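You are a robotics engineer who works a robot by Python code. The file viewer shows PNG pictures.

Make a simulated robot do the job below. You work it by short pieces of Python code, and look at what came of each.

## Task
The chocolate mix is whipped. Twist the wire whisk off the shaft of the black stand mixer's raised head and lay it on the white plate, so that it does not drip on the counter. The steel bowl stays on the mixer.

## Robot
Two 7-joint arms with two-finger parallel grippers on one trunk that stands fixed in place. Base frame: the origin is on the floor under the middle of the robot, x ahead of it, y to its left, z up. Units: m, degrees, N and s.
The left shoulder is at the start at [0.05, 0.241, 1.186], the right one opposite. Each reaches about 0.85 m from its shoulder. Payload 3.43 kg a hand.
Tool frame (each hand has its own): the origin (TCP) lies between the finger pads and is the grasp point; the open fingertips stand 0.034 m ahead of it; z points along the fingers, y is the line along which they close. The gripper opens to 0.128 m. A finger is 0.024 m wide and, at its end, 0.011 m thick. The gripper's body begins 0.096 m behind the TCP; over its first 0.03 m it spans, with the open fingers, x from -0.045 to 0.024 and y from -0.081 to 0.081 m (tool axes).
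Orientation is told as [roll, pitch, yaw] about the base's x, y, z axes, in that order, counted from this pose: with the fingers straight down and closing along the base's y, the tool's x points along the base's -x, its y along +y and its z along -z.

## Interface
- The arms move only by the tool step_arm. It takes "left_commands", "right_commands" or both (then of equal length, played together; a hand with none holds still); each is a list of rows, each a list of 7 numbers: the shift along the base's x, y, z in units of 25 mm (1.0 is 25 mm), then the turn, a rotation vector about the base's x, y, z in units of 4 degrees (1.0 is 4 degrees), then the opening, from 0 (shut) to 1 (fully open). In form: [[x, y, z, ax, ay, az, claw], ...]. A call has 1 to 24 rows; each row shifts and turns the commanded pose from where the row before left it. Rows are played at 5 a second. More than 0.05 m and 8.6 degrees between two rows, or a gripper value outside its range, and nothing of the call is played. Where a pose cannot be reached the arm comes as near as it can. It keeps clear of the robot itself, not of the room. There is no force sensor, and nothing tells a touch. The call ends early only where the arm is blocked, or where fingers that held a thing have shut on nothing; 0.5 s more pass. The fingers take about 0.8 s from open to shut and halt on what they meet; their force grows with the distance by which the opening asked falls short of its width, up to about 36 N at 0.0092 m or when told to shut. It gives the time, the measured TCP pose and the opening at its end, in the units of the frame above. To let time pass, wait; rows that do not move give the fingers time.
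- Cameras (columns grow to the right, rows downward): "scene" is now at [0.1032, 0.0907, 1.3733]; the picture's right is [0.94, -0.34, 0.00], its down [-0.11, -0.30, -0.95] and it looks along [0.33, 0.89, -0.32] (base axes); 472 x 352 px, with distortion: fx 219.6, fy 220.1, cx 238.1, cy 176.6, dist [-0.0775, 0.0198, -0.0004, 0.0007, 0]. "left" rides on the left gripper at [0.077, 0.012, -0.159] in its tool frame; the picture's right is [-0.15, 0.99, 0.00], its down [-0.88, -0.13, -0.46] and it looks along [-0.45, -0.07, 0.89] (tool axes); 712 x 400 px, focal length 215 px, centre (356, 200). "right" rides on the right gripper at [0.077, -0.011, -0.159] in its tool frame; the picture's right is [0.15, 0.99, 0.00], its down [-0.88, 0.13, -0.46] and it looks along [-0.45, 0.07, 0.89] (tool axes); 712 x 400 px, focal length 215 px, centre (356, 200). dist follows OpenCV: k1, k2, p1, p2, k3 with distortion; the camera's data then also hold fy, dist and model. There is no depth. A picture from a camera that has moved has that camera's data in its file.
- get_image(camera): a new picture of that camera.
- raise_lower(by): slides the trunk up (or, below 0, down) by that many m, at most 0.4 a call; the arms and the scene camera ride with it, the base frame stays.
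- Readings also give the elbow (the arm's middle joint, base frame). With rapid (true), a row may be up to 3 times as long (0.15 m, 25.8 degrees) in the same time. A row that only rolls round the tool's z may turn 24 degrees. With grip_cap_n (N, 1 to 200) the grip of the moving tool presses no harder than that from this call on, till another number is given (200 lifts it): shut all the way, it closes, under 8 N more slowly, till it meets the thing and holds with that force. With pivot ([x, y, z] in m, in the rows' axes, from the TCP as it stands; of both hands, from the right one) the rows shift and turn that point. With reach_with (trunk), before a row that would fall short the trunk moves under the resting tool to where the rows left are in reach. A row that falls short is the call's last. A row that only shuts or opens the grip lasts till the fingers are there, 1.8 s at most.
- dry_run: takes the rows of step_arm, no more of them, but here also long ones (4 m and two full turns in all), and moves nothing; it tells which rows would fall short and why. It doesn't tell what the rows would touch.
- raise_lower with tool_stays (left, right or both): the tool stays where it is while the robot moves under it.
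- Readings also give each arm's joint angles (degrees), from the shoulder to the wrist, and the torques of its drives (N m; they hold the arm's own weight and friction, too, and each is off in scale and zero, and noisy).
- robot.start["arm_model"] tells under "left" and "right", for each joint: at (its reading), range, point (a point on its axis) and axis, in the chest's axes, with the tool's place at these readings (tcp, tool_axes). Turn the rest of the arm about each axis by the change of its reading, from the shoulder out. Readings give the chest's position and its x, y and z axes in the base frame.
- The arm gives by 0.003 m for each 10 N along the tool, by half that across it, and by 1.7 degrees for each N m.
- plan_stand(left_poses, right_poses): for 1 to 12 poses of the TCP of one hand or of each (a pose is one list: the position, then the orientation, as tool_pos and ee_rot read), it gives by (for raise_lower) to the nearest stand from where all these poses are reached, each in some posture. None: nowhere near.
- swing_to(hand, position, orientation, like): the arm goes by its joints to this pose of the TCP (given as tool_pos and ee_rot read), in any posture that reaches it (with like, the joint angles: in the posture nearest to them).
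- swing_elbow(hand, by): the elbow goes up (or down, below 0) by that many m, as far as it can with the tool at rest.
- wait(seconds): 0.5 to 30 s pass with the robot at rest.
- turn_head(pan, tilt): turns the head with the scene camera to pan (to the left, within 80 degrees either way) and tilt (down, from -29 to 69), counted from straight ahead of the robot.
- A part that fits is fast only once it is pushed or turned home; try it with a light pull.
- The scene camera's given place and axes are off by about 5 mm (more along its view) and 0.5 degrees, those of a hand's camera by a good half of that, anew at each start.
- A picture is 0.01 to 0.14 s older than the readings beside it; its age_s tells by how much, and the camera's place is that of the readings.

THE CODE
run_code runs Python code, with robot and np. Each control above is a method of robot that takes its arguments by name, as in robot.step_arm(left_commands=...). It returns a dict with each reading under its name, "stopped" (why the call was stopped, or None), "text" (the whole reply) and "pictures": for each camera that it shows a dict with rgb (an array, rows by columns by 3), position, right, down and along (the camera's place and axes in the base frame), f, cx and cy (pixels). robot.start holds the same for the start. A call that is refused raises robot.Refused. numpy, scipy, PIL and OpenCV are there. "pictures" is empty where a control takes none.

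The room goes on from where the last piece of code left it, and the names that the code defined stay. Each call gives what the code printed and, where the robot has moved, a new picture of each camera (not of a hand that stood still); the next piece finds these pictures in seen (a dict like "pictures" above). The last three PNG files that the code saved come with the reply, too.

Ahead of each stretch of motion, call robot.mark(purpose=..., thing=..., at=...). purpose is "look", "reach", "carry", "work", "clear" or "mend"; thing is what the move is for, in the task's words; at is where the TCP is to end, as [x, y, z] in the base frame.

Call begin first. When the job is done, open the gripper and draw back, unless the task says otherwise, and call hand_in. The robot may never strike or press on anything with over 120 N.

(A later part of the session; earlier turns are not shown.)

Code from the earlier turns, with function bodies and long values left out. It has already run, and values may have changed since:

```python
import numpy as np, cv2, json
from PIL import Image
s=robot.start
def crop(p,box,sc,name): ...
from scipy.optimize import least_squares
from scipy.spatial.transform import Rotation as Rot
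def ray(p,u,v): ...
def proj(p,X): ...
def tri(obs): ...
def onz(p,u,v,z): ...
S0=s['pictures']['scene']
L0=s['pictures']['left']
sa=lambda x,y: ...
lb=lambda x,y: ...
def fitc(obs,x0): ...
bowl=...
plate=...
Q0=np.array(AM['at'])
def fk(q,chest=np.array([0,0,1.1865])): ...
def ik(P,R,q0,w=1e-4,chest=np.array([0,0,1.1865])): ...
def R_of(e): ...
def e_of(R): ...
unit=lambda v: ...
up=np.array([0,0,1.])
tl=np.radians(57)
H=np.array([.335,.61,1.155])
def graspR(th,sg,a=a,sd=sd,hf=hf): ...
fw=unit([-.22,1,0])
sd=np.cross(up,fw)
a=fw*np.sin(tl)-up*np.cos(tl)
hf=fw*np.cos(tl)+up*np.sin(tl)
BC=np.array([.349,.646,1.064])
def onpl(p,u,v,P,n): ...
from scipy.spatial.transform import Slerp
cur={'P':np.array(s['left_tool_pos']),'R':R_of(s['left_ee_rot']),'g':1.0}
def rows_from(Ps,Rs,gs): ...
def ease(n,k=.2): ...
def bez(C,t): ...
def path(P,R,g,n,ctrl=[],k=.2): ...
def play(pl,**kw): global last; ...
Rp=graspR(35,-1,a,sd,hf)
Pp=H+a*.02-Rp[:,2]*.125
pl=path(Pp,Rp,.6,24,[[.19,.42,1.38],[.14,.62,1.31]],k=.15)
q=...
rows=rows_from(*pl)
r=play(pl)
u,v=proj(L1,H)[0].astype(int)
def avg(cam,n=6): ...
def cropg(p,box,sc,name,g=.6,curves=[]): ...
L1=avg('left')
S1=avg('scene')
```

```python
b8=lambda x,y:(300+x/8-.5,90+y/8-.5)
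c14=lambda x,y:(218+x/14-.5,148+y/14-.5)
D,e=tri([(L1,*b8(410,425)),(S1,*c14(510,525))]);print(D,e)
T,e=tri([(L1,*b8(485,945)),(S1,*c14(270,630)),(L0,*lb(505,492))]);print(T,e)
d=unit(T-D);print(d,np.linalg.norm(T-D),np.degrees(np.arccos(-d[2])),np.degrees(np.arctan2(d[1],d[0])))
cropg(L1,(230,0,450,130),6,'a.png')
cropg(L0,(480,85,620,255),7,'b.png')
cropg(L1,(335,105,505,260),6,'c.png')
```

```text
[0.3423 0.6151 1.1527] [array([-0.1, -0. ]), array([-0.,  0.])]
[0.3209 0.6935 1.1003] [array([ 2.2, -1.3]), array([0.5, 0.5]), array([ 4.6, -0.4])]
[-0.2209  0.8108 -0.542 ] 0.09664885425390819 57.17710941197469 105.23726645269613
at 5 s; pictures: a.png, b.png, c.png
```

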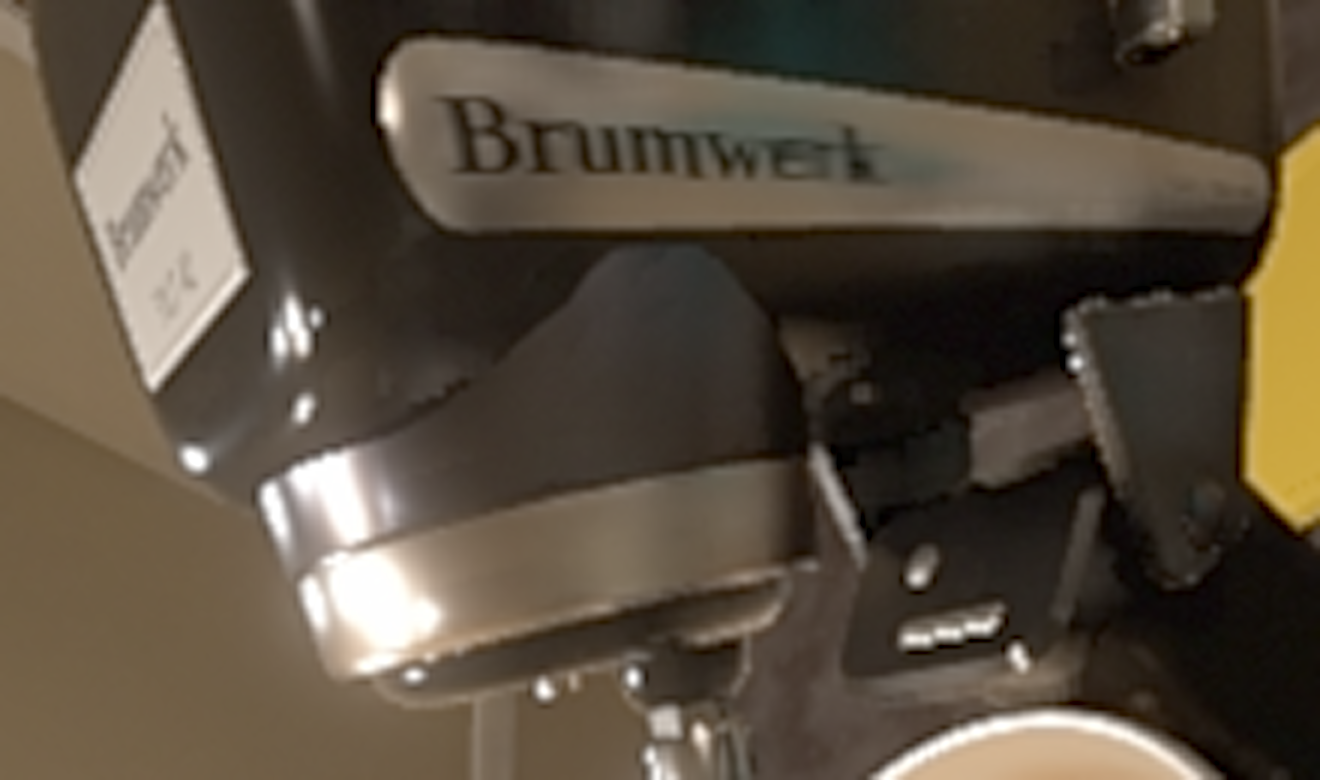

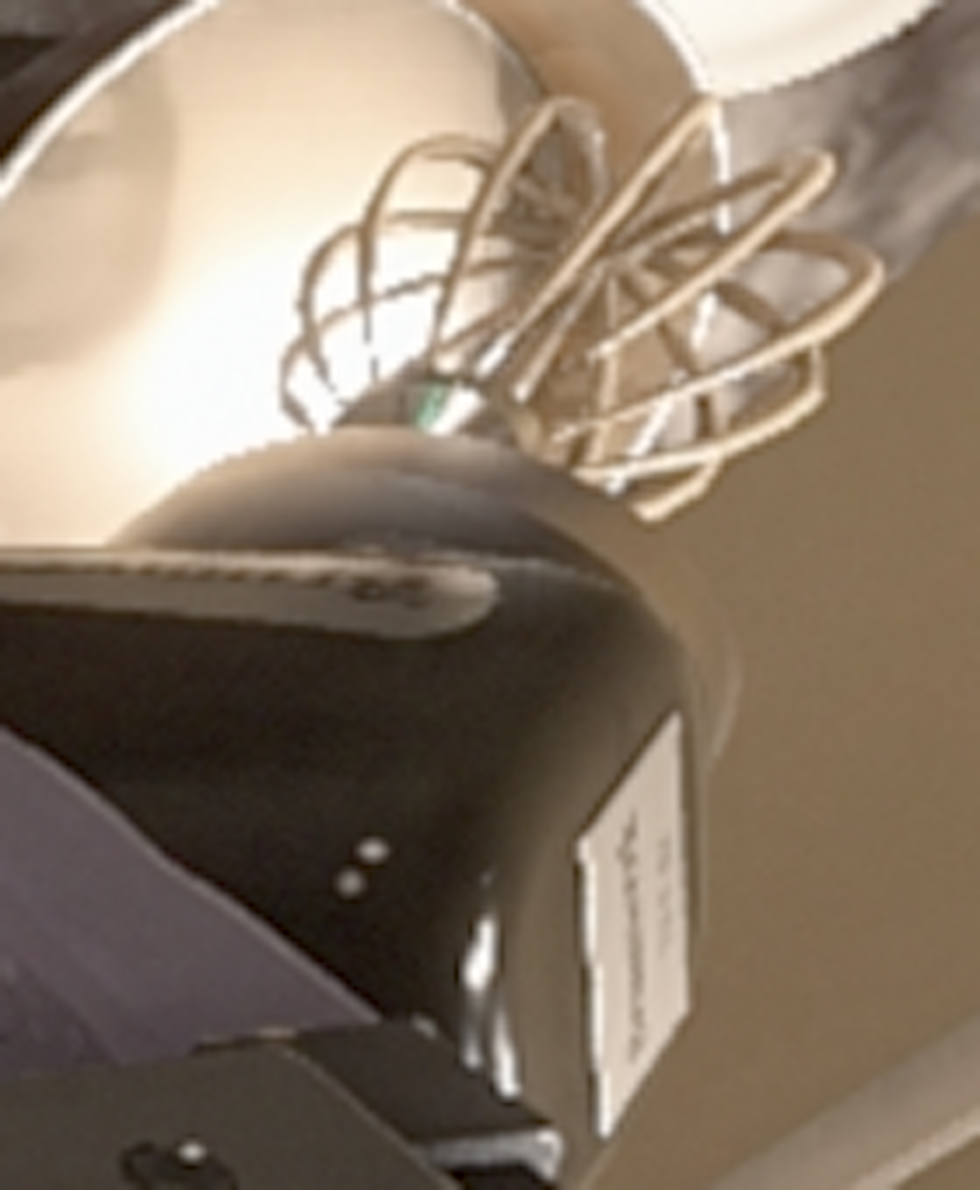

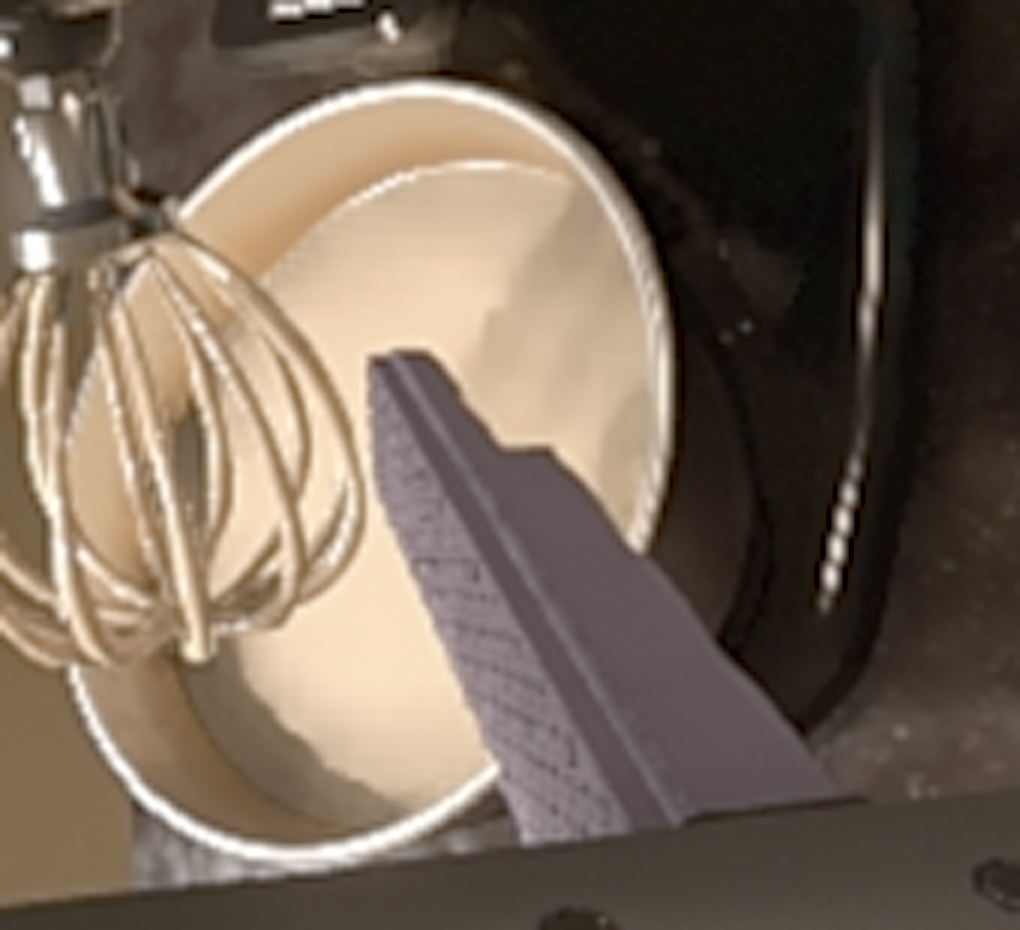

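```python
a6=lambda x,y:(230+x/6-.5,y/6-.5)
b7=lambda x,y:(480+x/7-.5,85+y/7-.5)
c6=lambda x,y:(335+x/6-.5,105+y/6-.5)
lab=[((248,272),(678,712)),((160,-5),(578,838)),((77,180),(600,1140)),((152,392),(690,1010))]
LC=[]
for p,q in lab:
    X,e=tri([(L1,*a6(*p)),(L0,*b7(*q))]);print(X,e);LC.append(X)
print(unit(LC[0]-LC[1]+LC[3]-LC[2]),unit(LC[0]-LC[3]+LC[1]-LC[2]))
print('band f',tri([(L1,*a6(385,120)),(L0,*b7(500,590)),(S1,*c14(660,15))]))
print('band r',tri([(L1,*a6(1272,190)),(S1,*sa(705,675))]))
rim1=[(L1,c6(*q)) for q in [(190,203),(280,128),(420,87),(530,122),(610,205),(662,320),(668,440),(645,535),(80,700),(130,785),(220,845),(320,862),(420,828),(490,778)]]
print(fitc(rim1+[b for b in bowl if b[0] is L0],[.35,.65,1.06,.11]))
print(fitc(rim1+[b for b in bowl if b[0] is S0],[.35,.65,1.06,.11]))
# small bundle adjustment with camera mount errors
def adj(p,x):
    M=np.c_[p['right'],p['down'],p['along']];q=dict(p)
    q['position']=np.array(p['position'])+M@x[:3];M2=M@Rot.from_rotvec(x[3:6]).as_matrix()
    q['right'],q['down'],q['along']=M2.T;return q
CAM={'L0':L0,'L1':L1,'S':S1}
PTS=[[('L1',a6(*p)),('L0',b7(*q))] for p,q in lab]+[
 [('L1',b8(410,425)),('S',c14(510,525))],
 [('L1',b8(490,945)),('S',c14(270,630)),('L0',b7(612,262))],
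 [('L1',a6(385,120)),('L0',b7(500,590)),('S',c14(660,15))]]
RIM=[('L1',b[1]) for b in rim1]+[('L0' if b[0] is L0 else 'S',b[1]) for b in bowl]
PLT=[('L0' if b[0] is L0 else 'S',b[1]) for b in plate]
tt=np.linspace(0,2*np.pi,721)
def circ(C,n,r,tt=tt):
    n=unit(n);u=unit(np.cross(n,[1,0,0.01]));v=np.cross(n,u);return C+r*(np.outer(np.cos(tt),u)+np.outer(np.sin(tt),v))
def cdist(uv,pt):
    i=min(np.argmin(((uv-pt)**2).sum(1)),len(uv)-2);t=unit(uv[i+1]-uv[i]);w=np.array(pt)-uv[i];return t[0]*w[1]-t[1]*w[0]
def res(x):
    C={k:adj(p,x[:6] if k[0]=='L' else x[6:12]) for k,p in CAM.items()}
    r=list(x[:3]/.002)+list(x[3:6]/.005)+list(x[6:9]/.005)+list(x[9:12]/.008)
    for obs,c in ((RIM,x[12:16]),(PLT,x[16:20])):
        U={k:proj(p,circ(c[:3],up,c[3])) for k,p in C.items()}
        r+=[cdist(U[k],pt)/.5 for k,pt in obs]
    for i,o in enumerate(PTS):
        for k,pt in o: r+=list((proj(C[k],x[20+3*i:23+3*i])[0]-pt)/.7)
    return np.array(r)
x0=np.r_[np.zeros(12),.35,.65,1.06,.11,.22,.9,.9,.1,np.concatenate([tri([(CAM[k],*pt) for k,pt in o])[0] for o in PTS])]
o=least_squares(res,x0,x_scale=.01);X=o.x
print(X[:6],X[6:12],X[12:16],X[16:20]);print(X[20:].reshape(-1,3));print(np.abs(o.fun).max(),o.cost)
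PP=X[20:].reshape(-1,3);d=unit(PP[5]-PP[4]);print(d,np.degrees(np.arccos(-d[2])),np.degrees(np.arctan2(d[1],d[0])))
print(unit(PP[0]-PP[1]+PP[3]-PP[2]),unit(PP[0]-PP[3]+PP[1]-PP[2]),unit((X[12:15]-PP[:4].mean(0))[:2]))
```

```text
[0.3469 0.5624 1.2734] [array([ 0.4, -0.1]), array([0.5, 0.1])]
[0.3556 0.5354 1.2921] [array([ 1. , -0.2]), array([1. , 0.4])]
[0.4162 0.5554 1.2922] [array([ 0.8, -0.1]), array([1. , 0.4])]
[0.4066 0.5824 1.2735] [array([ 0.4, -0.1]), array([0.6, 0.2])]
[-0.2686  0.7918 -0.5485] [-0.9491 -0.3151 -0.0013]
band f (array([0.3282, 0.5369, 1.2678]), [array([-1.9, -3.5]), array([1.7, 3. ]), array([-1.3,  1.8])])
band r (array([0.373 , 0.4266, 1.073 ]), [array([-1.3, -0.5]), array([-0.5,  0.7])])
(array([0.3544, 0.6558, 1.0502, 0.1114]), array([ 0.001,  0.   , -0.001, -0.002, -0.002,  0.001,  0.001,  0.   ,  0.002,  0.001, -0.001,  0.   , -0.001, -0.001, -0.001,  0.   , -0.001,
        0.002,  0.003,  0.002, -0.001, -0.002, -0.003]))
(array([0.3475, 0.6548, 1.06  , 0.1097]), array([-0.003, -0.003, -0.003, -0.003, -0.002,  0.001,  0.002,  0.001, -0.003, -0.003, -0.003, -0.001, -0.001, -0.001, -0.002,  0.001,  0.004,
        0.006,  0.003, -0.001,  0.003,  0.004,  0.004]))
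[-0.0011  0.0012 -0.0003  0.0043  0.0073 -0.0013] [-0.0021 -0.0021  0.0094 -0.0114  0.0006 -0.0074] [0.3474 0.6537 1.056  0.1084] [0.2207 0.9285 0.8693 0.1026]
[[0.3459 0.5632 1.2742]
 [0.3551 0.5361 1.2928]
 [0.4155 0.5561 1.2928]
 [0.4056 0.5832 1.2742]
 [0.3412 0.6145 1.1516]
 [0.3201 0.6947 1.0989]
 [0.3261 0.5385 1.2661]]
2.7909494417834684 40.87804006580309
[-0.2148  0.8162 -0.5364] 57.560433931473035 104.74293917393015
[-0.278   0.7922 -0.5433] [-0.949  -0.3154  0.0003] [-0.3319  0.9433]
at 5 s; pictures: none, as the robot has not moved
```

```python
XL=X[:6].copy();XS=X[6:12].copy()
yw=np.radians(108.5);fw=np.array([np.cos(yw),np.sin(yw),0]);sd=np.cross(up,fw);tl=np.radians(57)
a=fw*np.sin(tl)-up*np.cos(tl); hf=fw*np.cos(tl)+up*np.sin(tl)
A1=adj(L1,XL);A0=adj(L0,XL);AS=adj(S1,XS)
a16=lambda x,y:(320+x/16-.5,98+y/16-.5)
T=PP[5]
n=graspR(35,-1,a,sd,hf)
for nm,q in dict(bossL=(222,270),bossR=(560,215),topL=(270,430),topR=(560,365),botL=(345,690),botR=(625,615),crTL=(268,735),crTR=(700,635),crBL=(288,830),crBR=(722,722),bossTL=(205,200),bossTR=(555,125)).items():
    Q=onpl(A1,*a16(*q),T,n[:,2])-T;print(nm,round(Q@a,4),round(Q@n[:,1],4))
for nm,q in dict(wl=(200,800),wr=(765,770)).items():
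    Q=onpl(A1,*b8(*q),T,n[:,2])-T;print(nm,round(Q@a,4),round(Q@n[:,1],4))
def model(T):
    return [circ(T+a*t,a,r) for t,r in [(-.093,.02),(-.103,.02),(-.103,.012),(-.128,.012),(-.138,.014),(-.03,.05)]]+[T[None]]
cropg(A1,(300,90,420,230),8,'a.png',curves=model(T))
cropg(A0,(500,85,620,185),8,'b.png',curves=model(T))
cropg(AS,(218,148,288,212),14,'c.png',curves=model(T))
print((T-X[12:15])@sd)
```

```text
bossL -0.1374 -0.0113
bossR -0.1359 0.0163
topL -0.1247 -0.0103
topR -0.1248 0.014
botL -0.1033 -0.009
botR -0.1044 0.0153
crTL -0.1011 -0.0162
crTR -0.1016 0.0212
crBL -0.093 -0.0164
crBR -0.0942 0.0217
bossTL -0.1427 -0.0113
bossTR -0.1425 0.0172
wl -0.0408 -0.0484
wr -0.0238 0.0544
0.012932625526374997
at 5 s; pictures: a.png, b.png, c.png
```

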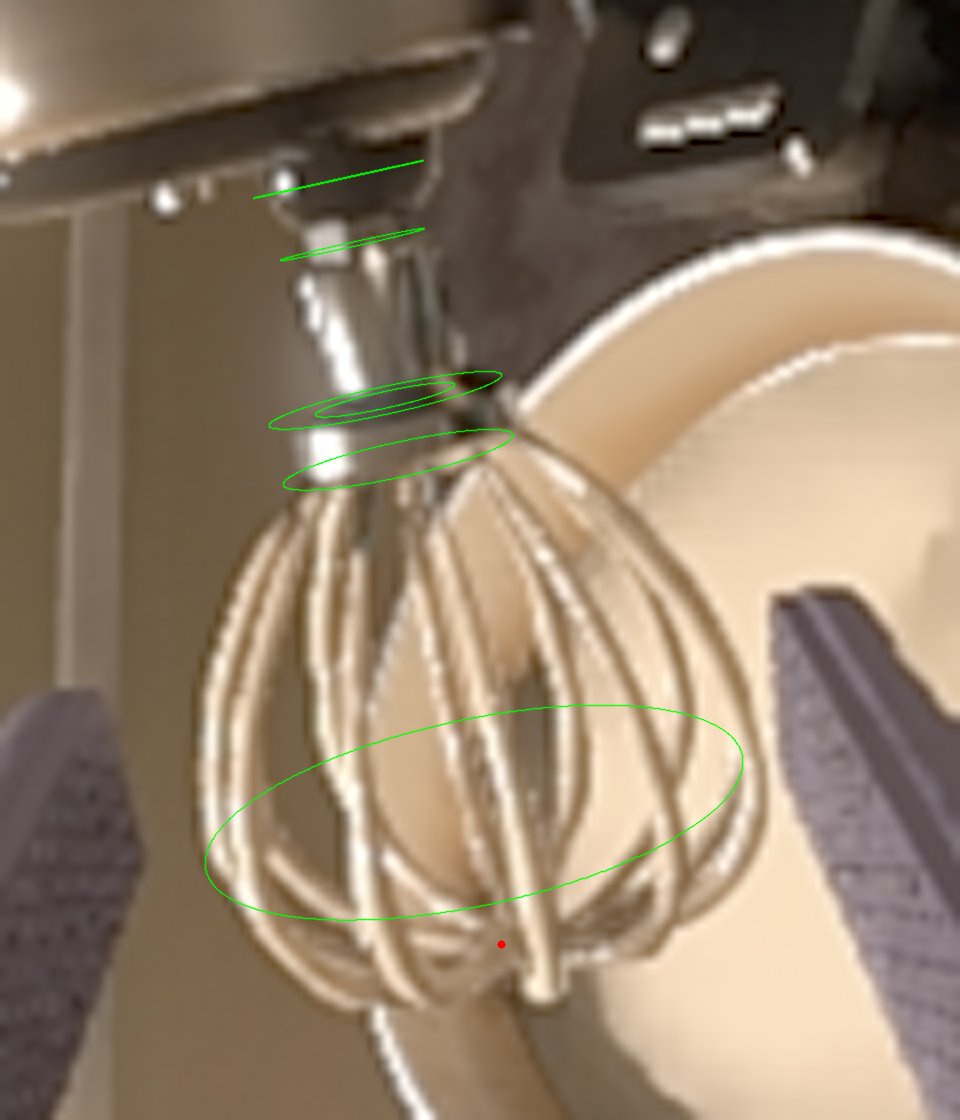

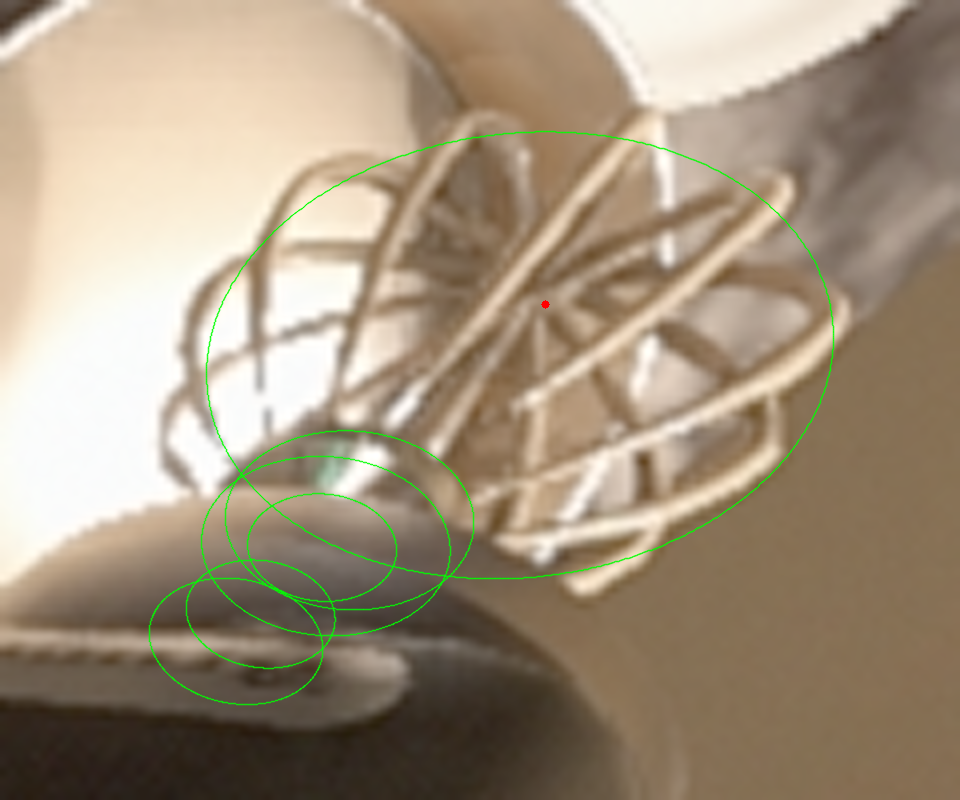

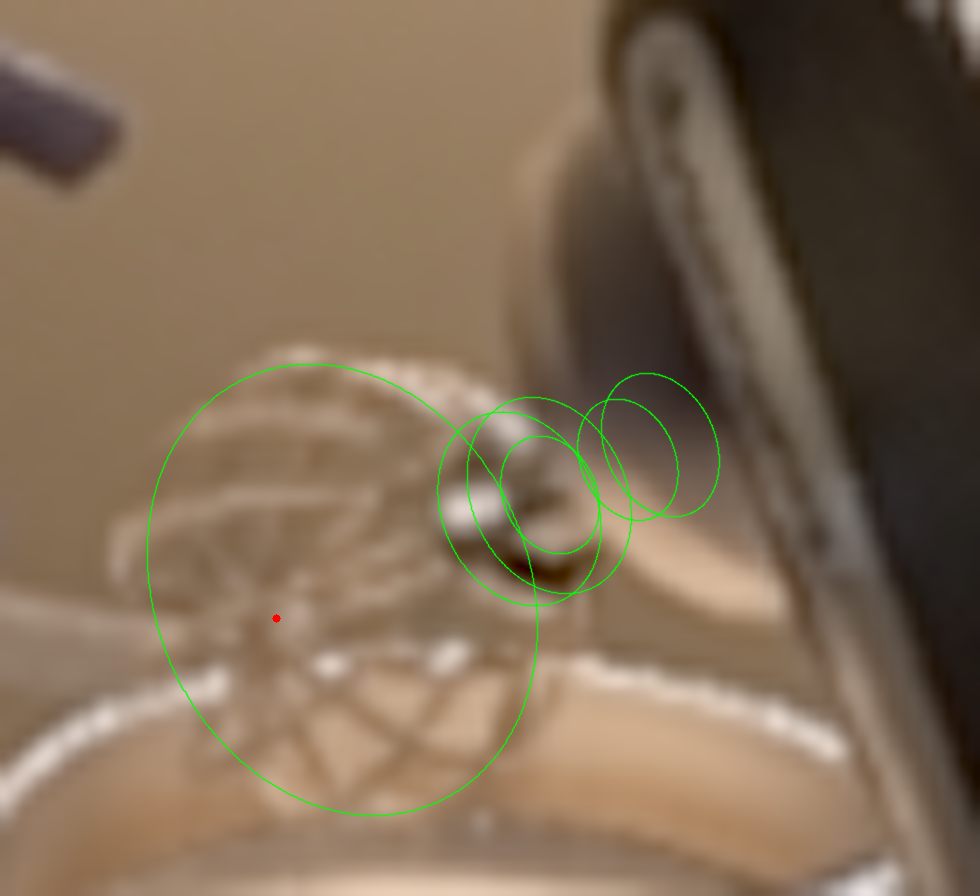

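```python
T=PP[5]+n[:,1]*.0025-n[:,2]*.002
def fingers(r):
    P=np.array(r['left_tool_pos']);R=R_of(r['left_ee_rot']);w=r['left_width']/2
    return [P+np.array([[.012,sg*w,-.03],[.012,sg*w,.034],[-.012,sg*w,.034],[-.012,sg*w,-.03]])@R.T for sg in (1,-1)]
r1=last
cropg(A1,(285,150,435,240),8,'a.png',curves=fingers(r1))
cropg(L1,(285,150,435,240),8,'b.png',curves=fingers(r1))
G=T-a*.115
Rg=graspR(15,-1,a,sd,hf);Pg=G-Rg[:,2]*.021
print(G,Pg)
Ps=[Pg];Rs=[Rg]
for th in range(20,101,10):
    R=graspR(th,-1,a,sd,hf);Ps.append(G-R[:,2]*.021);Rs.append(R)
print(robot.dry_run(left_commands=rows_from(Ps,Rs,[.5]*len(Ps)))['text'])
for i in range(5):
    rr=robot.get_image(camera='left');print(rr.get('left_joint torques'),rr.get('left_tool_pos'),rr.keys() if i==0 else '')
```

```text
[0.3479 0.6018 1.1607] [0.3277 0.5982 1.1653]
left hand would fall short: row 10 (row 10: joint 6 at its end (1 is at the shoulder); short by 0.003 m and 6.0 degrees; no clear posture reaches the last pose from here; it does with the tool turned by [8.0, -24.0, 16.0] degrees about the base axes; with reach_with the robot looks for a place from which the rows are in reach)
None None dict_keys(['stopped', 'text', 'taken', 'pictures'])
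None None 
None None 
None None 
None None
at 5 s; pictures: scene, a.png, b.png
```

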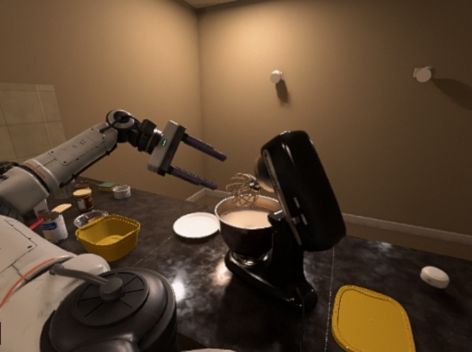

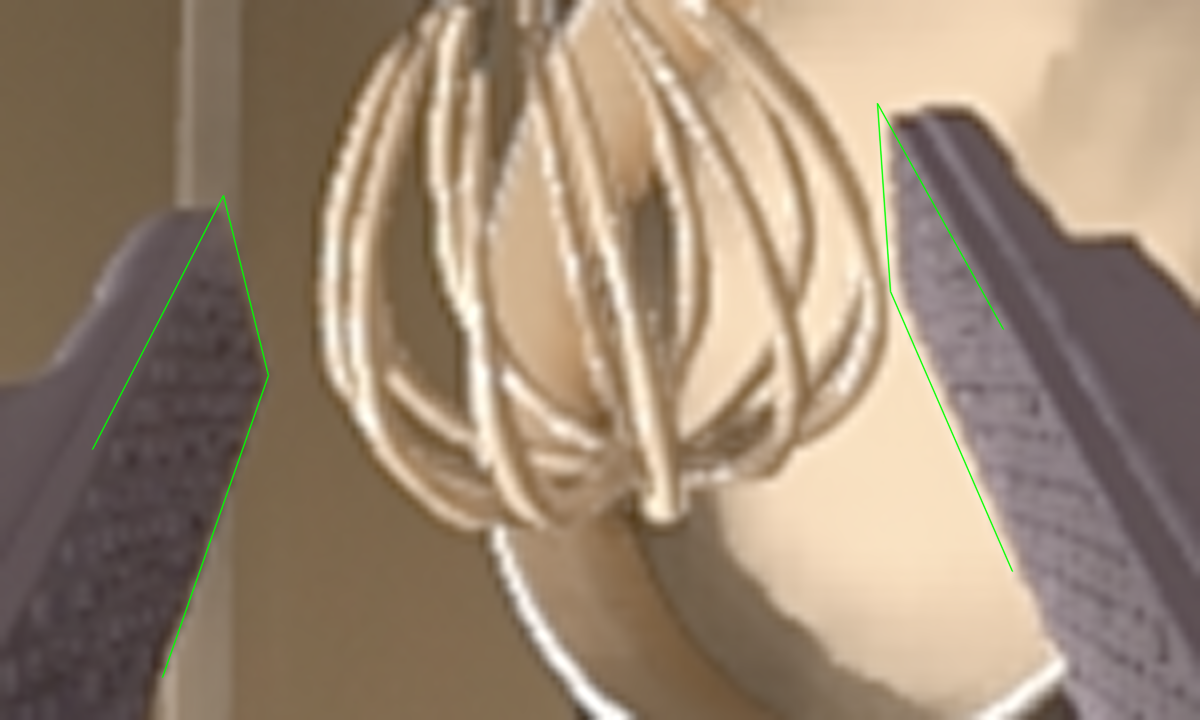

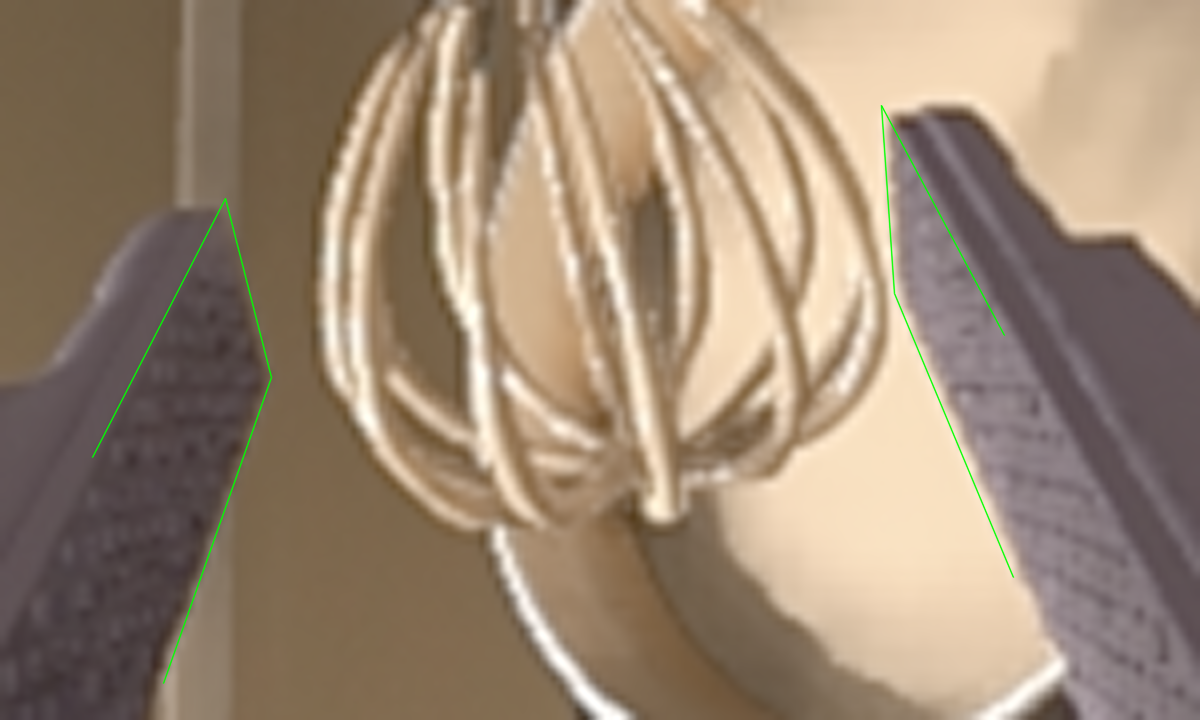

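```python
robot.mark(purpose="reach",thing="wire whisk",at=[float(x) for x in Pg])
P2=Pg-Rg[:,2]*.027
r2=play(path(P2,Rg,.45,10,[P2-Rg[:,2]*.04],k=.3))
L2=avg('left');A2=adj(L2,XL)
def model(T):
    return [circ(T+a*t,a,r) for t,r in [(-.0935,.019),(-.102,.019),(-.102,.012),(-.125,.012),(-.137,.014),(-.033,.052)]]+[T[None]]
u,v=proj(A2,G)[0].astype(int);box2=(u-35,v-40,u+35,v+35);print(box2)
cropg(A2,box2,14,'a.png')
cropg(A2,(u-80,v-50,u+90,v+125),6,'b.png',curves=model(T)+fingers(r2))
```

```text
stopped None
clock: 7.6
left_tool_pos: [0.3019, 0.5915, 1.1718]
left_ee_rot: [-75.1, 32.9, 108.4]
left_width: 0.0591
left_joint angles: [90.6, 146.4, -82.6, 125.8, -58.0, 21.5, -84.5]
left_joint torques: [-3.28, 0.59, 6.55, -0.88, 0.22, -1.0, 0.0]
left_elbow: [-0.1971, 0.4301, 1.1872]
left joints allow a turn about the tool's z of: [100.0, -260.0]
trunk travel left (down, up): [-0.357, 0.044]
chest position: [-0.0005, 0.0003, 1.1864]
err mm [ 0.1 -2.   0.6] deg [ 0.12 -0.05 -0.05]
(np.int64(319), np.int64(135), np.int64(389), np.int64(210))
at 8 s; pictures: scene, left, a.png, b.png
```

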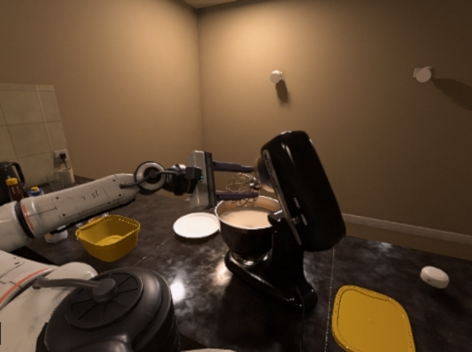

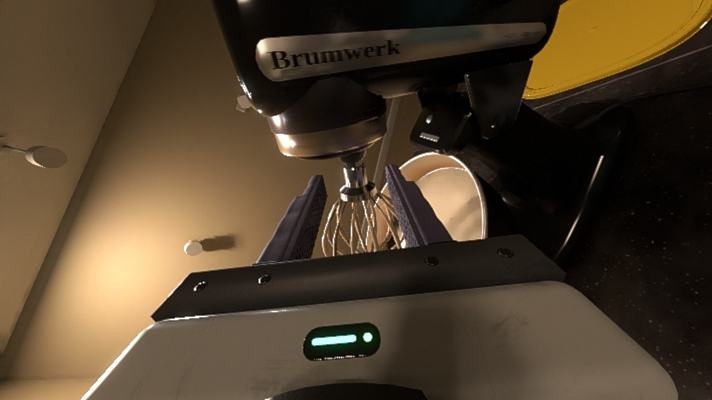

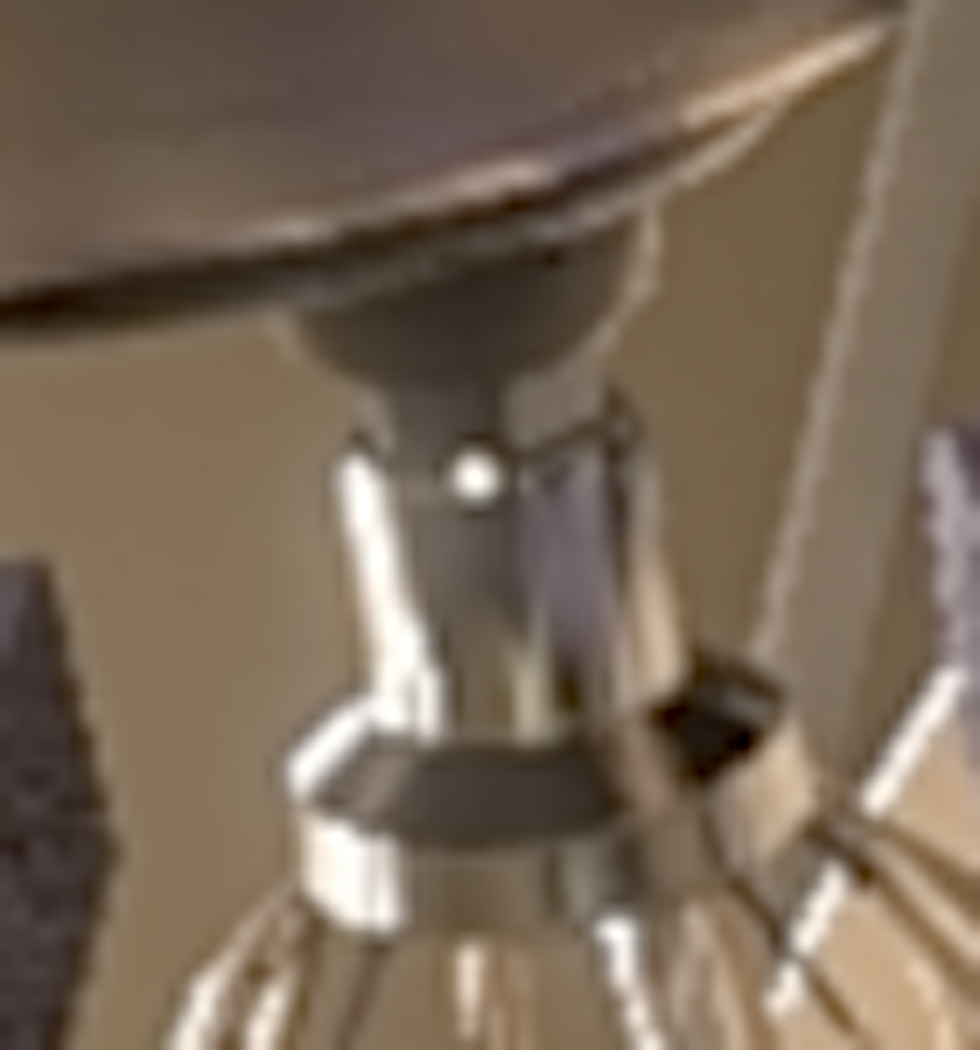

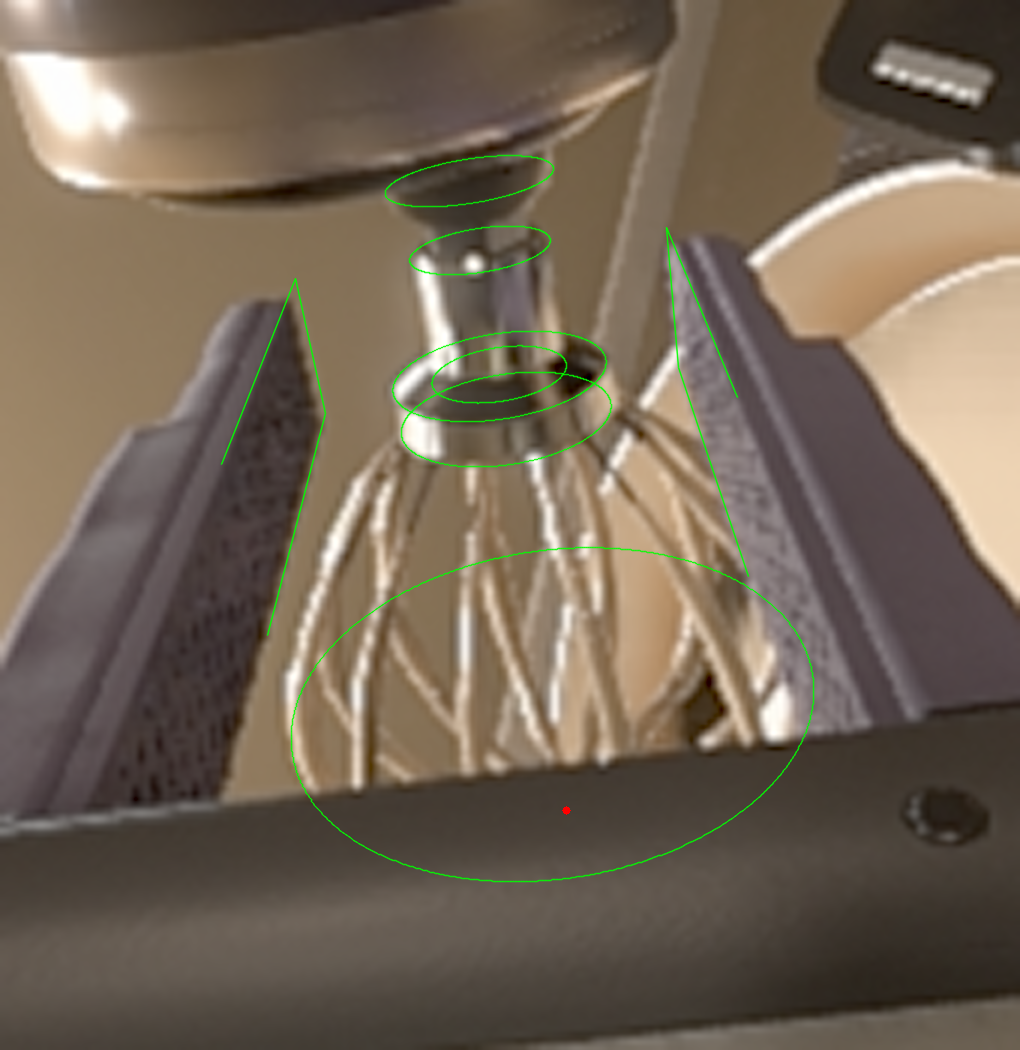

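```python
a14=lambda x,y:(319+x/14-.5,135+y/14-.5)
for C in (A2,L2):
  for nm,q in dict(topL=(335,460),topR=(640,425),botL=(372,705),botR=(685,660),crTL=(287,770),crTR=(785,695),crBL=(300,880),crBR=(815,800),bossL=(285,335),bossR=(655,280)).items():
    Q=onpl(C,*a14(*q),T,Rg[:,2])-T;print(nm,round(Q@a,4),round(Q@Rg[:,1],4),end=' | ')
  for nm,q,rad in [('frontTop',(540,842),.019),('frontBot',(550,928),.019),('slvBot',(530,745),.012),('slvTop',(490,488),.012)]:
    Q=onpl(C,*a14(*q),T-Rg[:,2]*rad,Rg[:,2])-T;print(nm,round(Q@a,4),end=' | ')
  print()
for c1,c2 in ((A1,A2),(L1,L2)):
    Dm,e=tri([(c1,*a16((268+700+288+722)/4,(735+635+830+722)/4)),(c2,*a14((287+785+300+815)/4,(770+695+880+800)/4))]);print(Dm,e,(Dm-T)@Rg)
```

```text
topL -0.1253 -0.0113 | topR -0.1247 0.011 | botL -0.1059 -0.0118 | botR -0.1061 0.012 | crTL -0.1015 -0.0191 | crTR -0.1022 0.0191 | crBL -0.0922 -0.0198 | crBR -0.0932 0.0205 | bossL -0.1349 -0.0132 | bossR -0.135 0.0133 | frontTop -0.1017 | frontBot -0.0949 | slvBot -0.1061 | slvTop -0.1256 | 
topL -0.1255 -0.0116 | topR -0.1249 0.0106 | botL -0.1062 -0.0122 | botR -0.1063 0.0115 | crTL -0.1018 -0.0196 | crTR -0.1024 0.0186 | crBL -0.0925 -0.0203 | crBR -0.0934 0.0199 | bossL -0.1352 -0.0135 | bossR -0.1352 0.013 | frontTop -0.1021 | frontBot -0.0952 | slvBot -0.1064 | slvTop -0.1259 | 
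[0.3431 0.6155 1.1511] [array([0.1, 0.1]), array([-0.1, -0.2])] [ 0.0976  0.0002 -0.0002]
[0.344  0.6162 1.1513] [array([0.1, 0.1]), array([-0.2, -0.2])] [ 0.0974 -0.0004  0.0008]
at 8 s; pictures: none, as the robot has not moved
```

```python
G=T-a*.1063+Rg[:,2]*.0003
OFF=.020
Pg=G-Rg[:,2]*OFF
robot.mark(purpose="reach",thing="wire whisk",at=[float(x) for x in Pg])
r3=play(path(Pg,Rg,.42,6,[Pg-Rg[:,2]*.012],k=.35))
print('hub in tool',(G-np.array(r3['left_tool_pos']))@R_of(r3['left_ee_rot']))
L3=avg('left');A3=adj(L3,XL)
cropg(A3,(280,120,440,265),7,'a.png',curves=model(T)+fingers(r3))
```

```text
stopped None
clock: 9.2
left_tool_pos: [0.3279, 0.6054, 1.1601]
left_ee_rot: [-75.1, 32.9, 108.3]
left_width: 0.0527
left_joint angles: [88.8, 141.0, -84.8, 122.6, -59.7, 17.6, -83.9]
left_joint torques: [-3.41, 0.69, 6.88, -0.65, 0.2, -1.02, 0.04]
left_elbow: [-0.176, 0.4531, 1.1933]
left joints allow a turn about the tool's z of: [100.0, -360.0]
trunk travel left (down, up): [-0.357, 0.044]
chest position: [-0.0006, 0.0005, 1.1864]
err mm [ 1.2  0.  -0.2] deg [ 0.12 -0.05 -0.15]
hub in tool [-0.0002 -0.      0.0188]
at 9 s; pictures: scene, left, a.png
```

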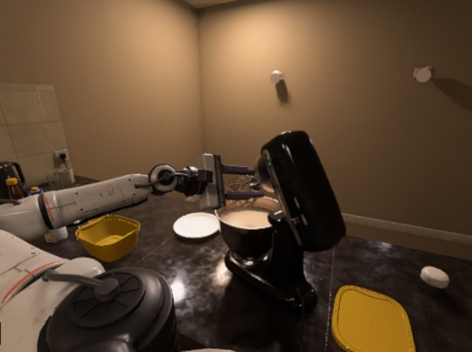

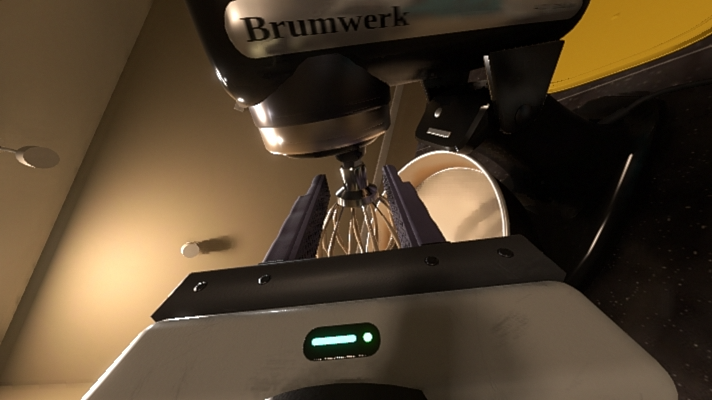

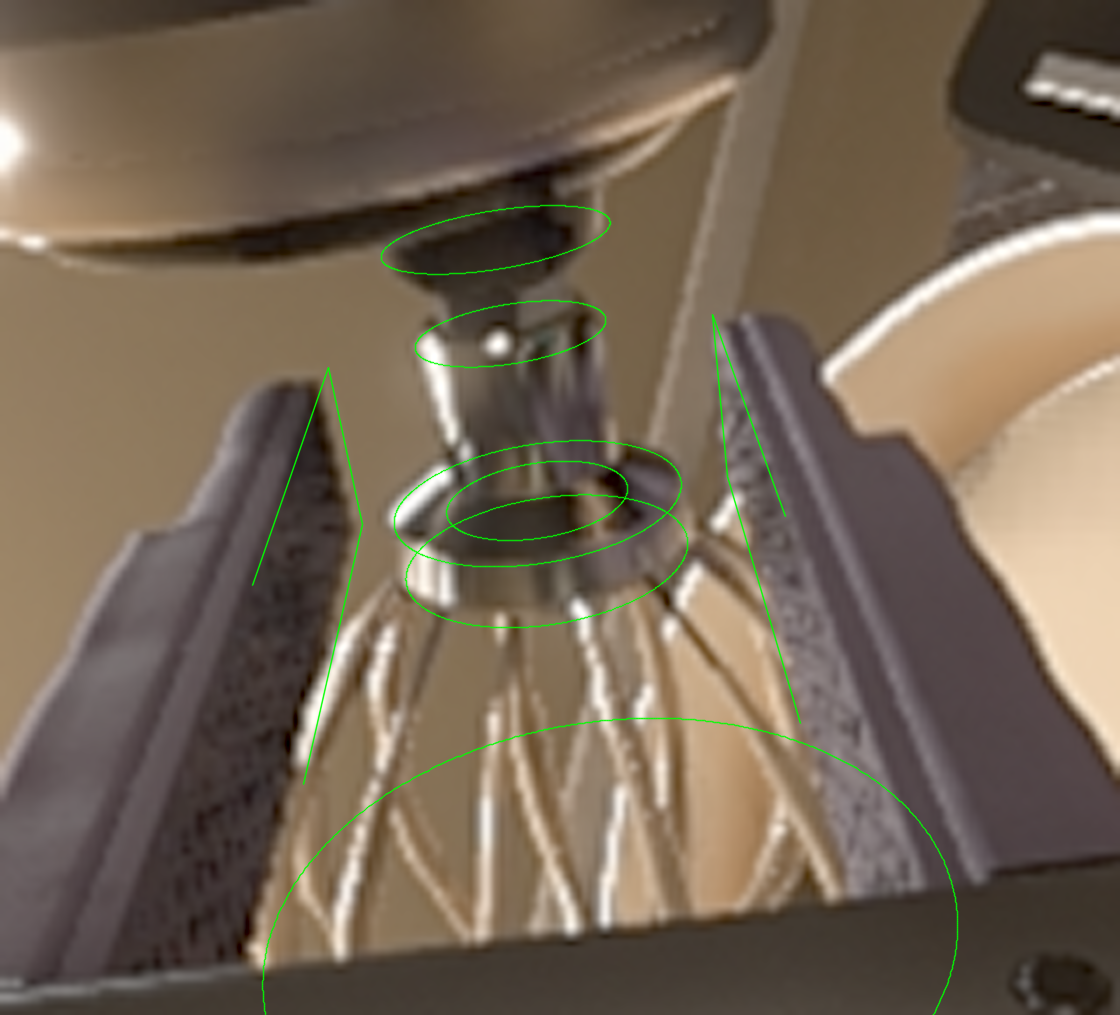

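```python
def wrench(r,rb,Pc):
    q=np.array(r['left_joint angles']);J=np.zeros((6,7));p,R,_=fk(q);loc=R.T@(Pc-np.array(r['left_tool_pos']))
    for i in range(7):
        q2=q.copy();q2[i]+=.1;p2,R2,_=fk(q2);J[:3,i]=(p2+R2@loc-p-R@loc)/np.radians(.1);J[3:,i]=Rot.from_matrix(R2@R.T).as_rotvec()/np.radians(.1)
    dt=np.array(r['left_joint torques'])-np.array(rb['left_joint torques']);W=np.array([1,1,1,1,4,4,4.])
    w=np.linalg.lstsq(J.T*W[:,None],dt*W,rcond=None)[0];print('dtau',dt,'F tool',(R.T@w[:3]).round(1),'M tool',(R.T@w[3:]).round(2))
r4=play(([cur['P']],[cur['R']],[0.]));wrench(r4,r3,G)
L4=avg('left',4)
robot.mark(purpose="work",thing="wire whisk",at=[float(x) for x in Pg-a*.004])
r5=play(path(Pg-a*.004,Rg,0,3,k=.3));wrench(r5,r4,G)
print('moved',(np.array(r5['left_tool_pos'])-r4['left_tool_pos'])@Rg)
L5=avg('left',4)
cropg(adj(L4,XL),(290,130,430,260),7,'a.png',curves=model(T))
cropg(adj(L5,XL),(290,130,430,260),7,'b.png',curves=model(T))
```

```text
stopped None
clock: 10.4
left_tool_pos: [0.3274, 0.6042, 1.1597]
left_ee_rot: [-75.0, 33.3, 108.4]
left_width: 0.0381
left_joint angles: [88.8, 141.0, -84.8, 122.6, -59.5, 17.8, -83.8]
left_joint torques: [-3.67, 1.03, 7.03, -0.49, -0.09, -1.06, -0.14]
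left_elbow: [-0.176, 0.4531, 1.1933]
left joints allow a turn about the tool's z of: [100.0, -360.0]
trunk travel left (down, up): [-0.357, 0.044]
chest position: [-0.0006, 0.0005, 1.1864]
err mm [ 0.7 -1.2 -0.6] deg [-0.28 -0.09 -0.1 ]
dtau [-0.26  0.34  0.15  0.16 -0.29 -0.04 -0.18] F tool [ 1.5  0.9 -0.6] M tool [ 0.32 -0.81  0.17]
stopped None
clock: 11.2
left_tool_pos: [0.3274, 0.6042, 1.1597]
left_ee_rot: [-75.0, 33.3, 108.5]
left_width: 0.0381
left_joint angles: [88.4, 141.1, -84.6, 122.9, -59.7, 17.4, -83.4]
left_joint torques: [-2.32, -0.16, 8.76, 1.31, 0.28, -1.43, -0.17]
left_elbow: [-0.1796, 0.4496, 1.1926]
left joints allow a turn about the tool's z of: [100.0, -360.0]
trunk travel left (down, up): [-0.357, 0.044]
chest position: [0.0003, 0.0006, 1.1868]
err mm [-0.3  2.  -2.8] deg [-0.28 -0.1  -0.  ]
dtau [ 1.35 -1.19  1.73  1.8   0.37 -0.37 -0.03] F tool [ 4.5 -1.2 -1.4] M tool [-0.09  0.31  0.04]
moved [0. 0. 0.]
at 11 s; pictures: scene, left, a.png, b.png
```

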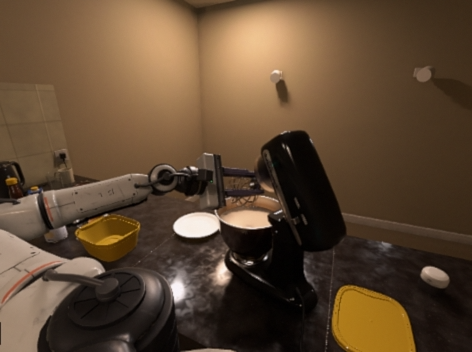

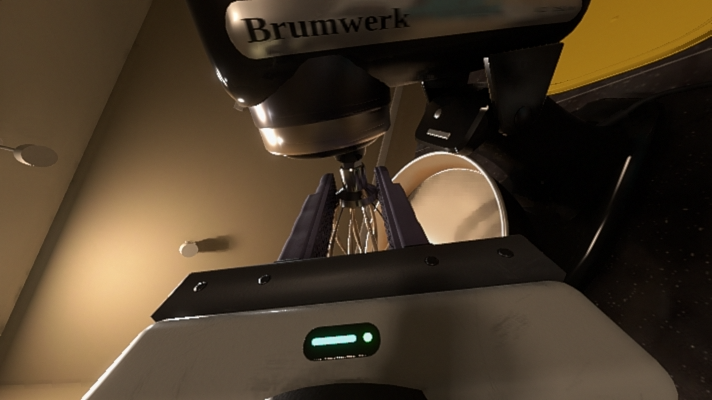

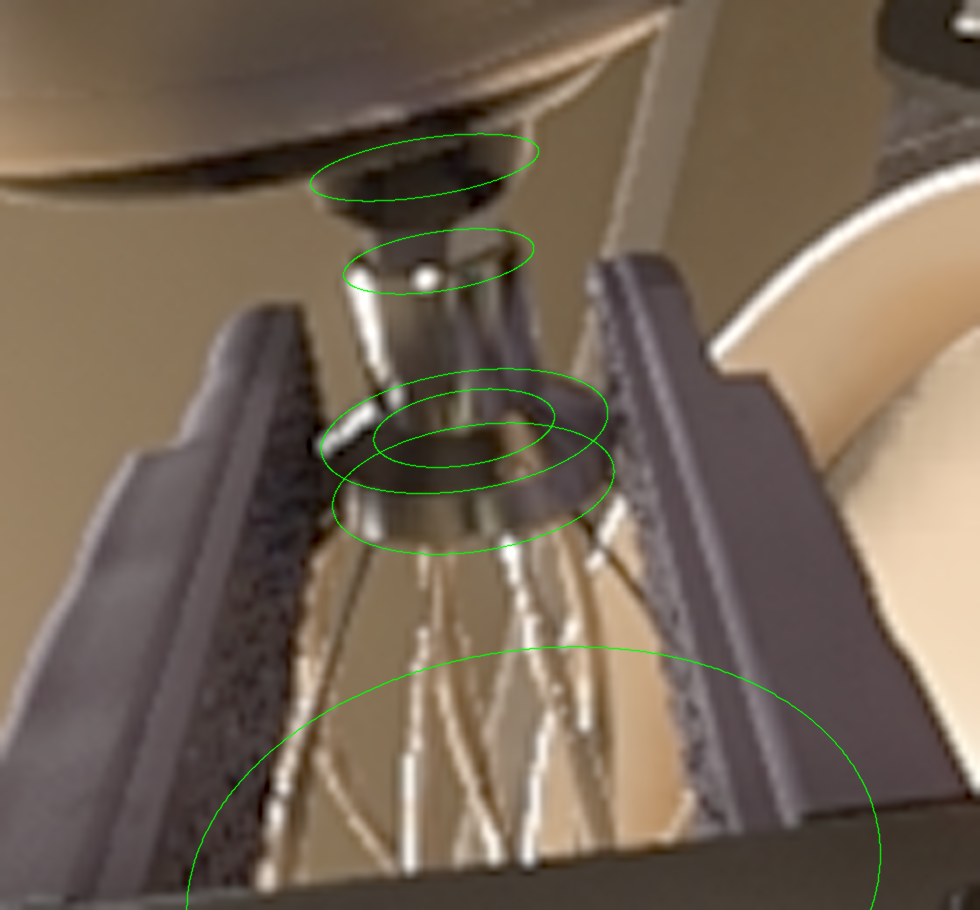

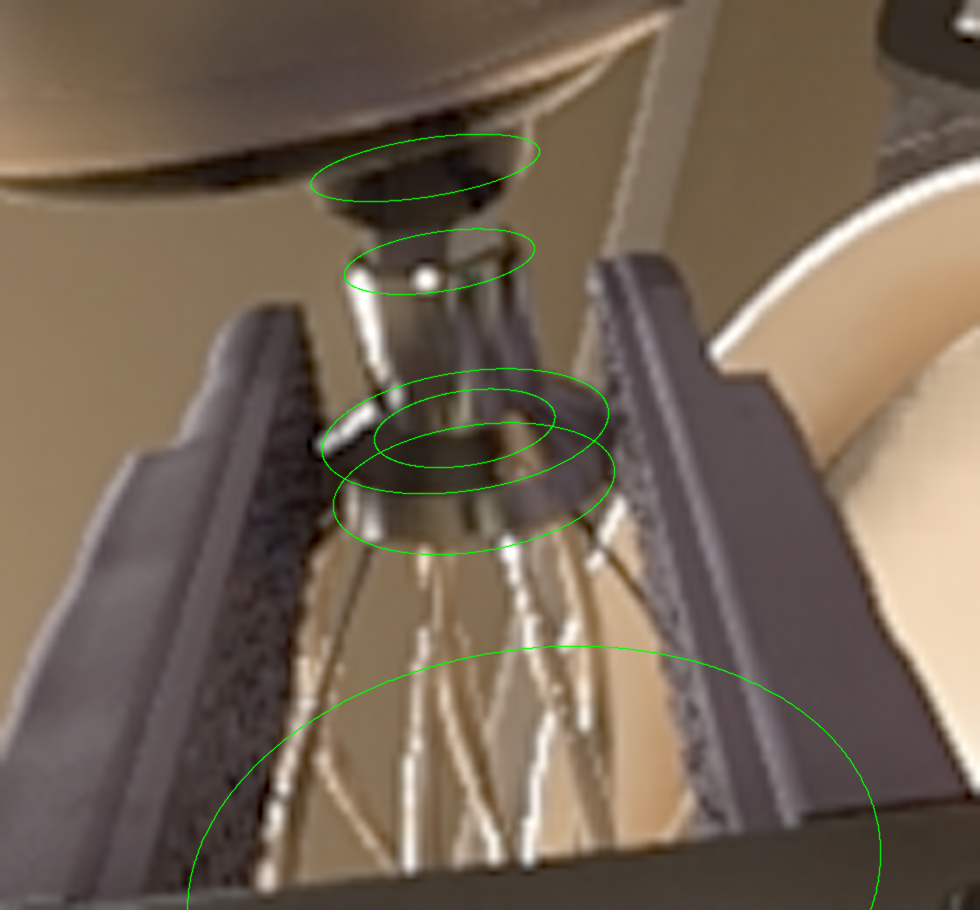

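```python
def twist(th0,th1,ax0,ax1,n,k=.25):
    ts=ease(n,k);Rs=[graspR(th0+(th1-th0)*t,-1,a,sd,hf) for t in ts]
    return [G+a*(ax0+(ax1-ax0)*t)-R[:,2]*OFF for t,R in zip(ts,Rs)],Rs,[0.]*n
OFF=.0196
def state(r):
    R=R_of(r['left_ee_rot']);c=np.array(r['left_tool_pos'])+R[:,2]*OFF-G
    print('th',round(np.degrees(np.arctan2(-R[:,2]@hf,-R[:,2]@sd)),1),'grip point mm (a,sd,hf)',(np.array([c@a,c@sd,c@hf])*1000).round(1))
pl=twist(15,24,-.004,-.004,4)
robot.mark(purpose="work",thing="wire whisk",at=[float(x) for x in pl[0][-1]])
r6=play(pl);wrench(r6,r5,G);state(r5);state(r6)
L6=avg('left',4)
cropg(adj(L6,XL),(290,130,430,260),7,'a.png',curves=model(T))
```

```text
stopped None
clock: 12.3
left_tool_pos: [0.3285, 0.6072, 1.1631]
left_ee_rot: [-65.9, 33.1, 108.8]
left_width: 0.0381
left_joint angles: [87.1, 137.6, -78.4, 116.6, -55.3, 31.5, -84.6]
left_joint torques: [-2.06, -1.22, 8.8, 0.83, 1.02, -1.22, -0.04]
left_elbow: [-0.1666, 0.4649, 1.2024]
left joints allow a turn about the tool's z of: [100.0, -340.0]
trunk travel left (down, up): [-0.357, 0.044]
chest position: [0.0001, 0.0005, 1.1869]
err mm [-0.1  3.1 -1.7] deg [-0.12  0.05  0.25]
dtau [ 0.26 -1.06  0.04 -0.48  0.74  0.21  0.13] F tool [-3.5 -4.3  1.1] M tool [-1.41  2.02 -0.14]
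th 15.0 grip point mm (a,sd,hf) [-0.8  0.  -1.1]
th 23.9 grip point mm (a,sd,hf) [-0.5 -0.9  0.2]
at 12 s; pictures: scene, left, a.png
```

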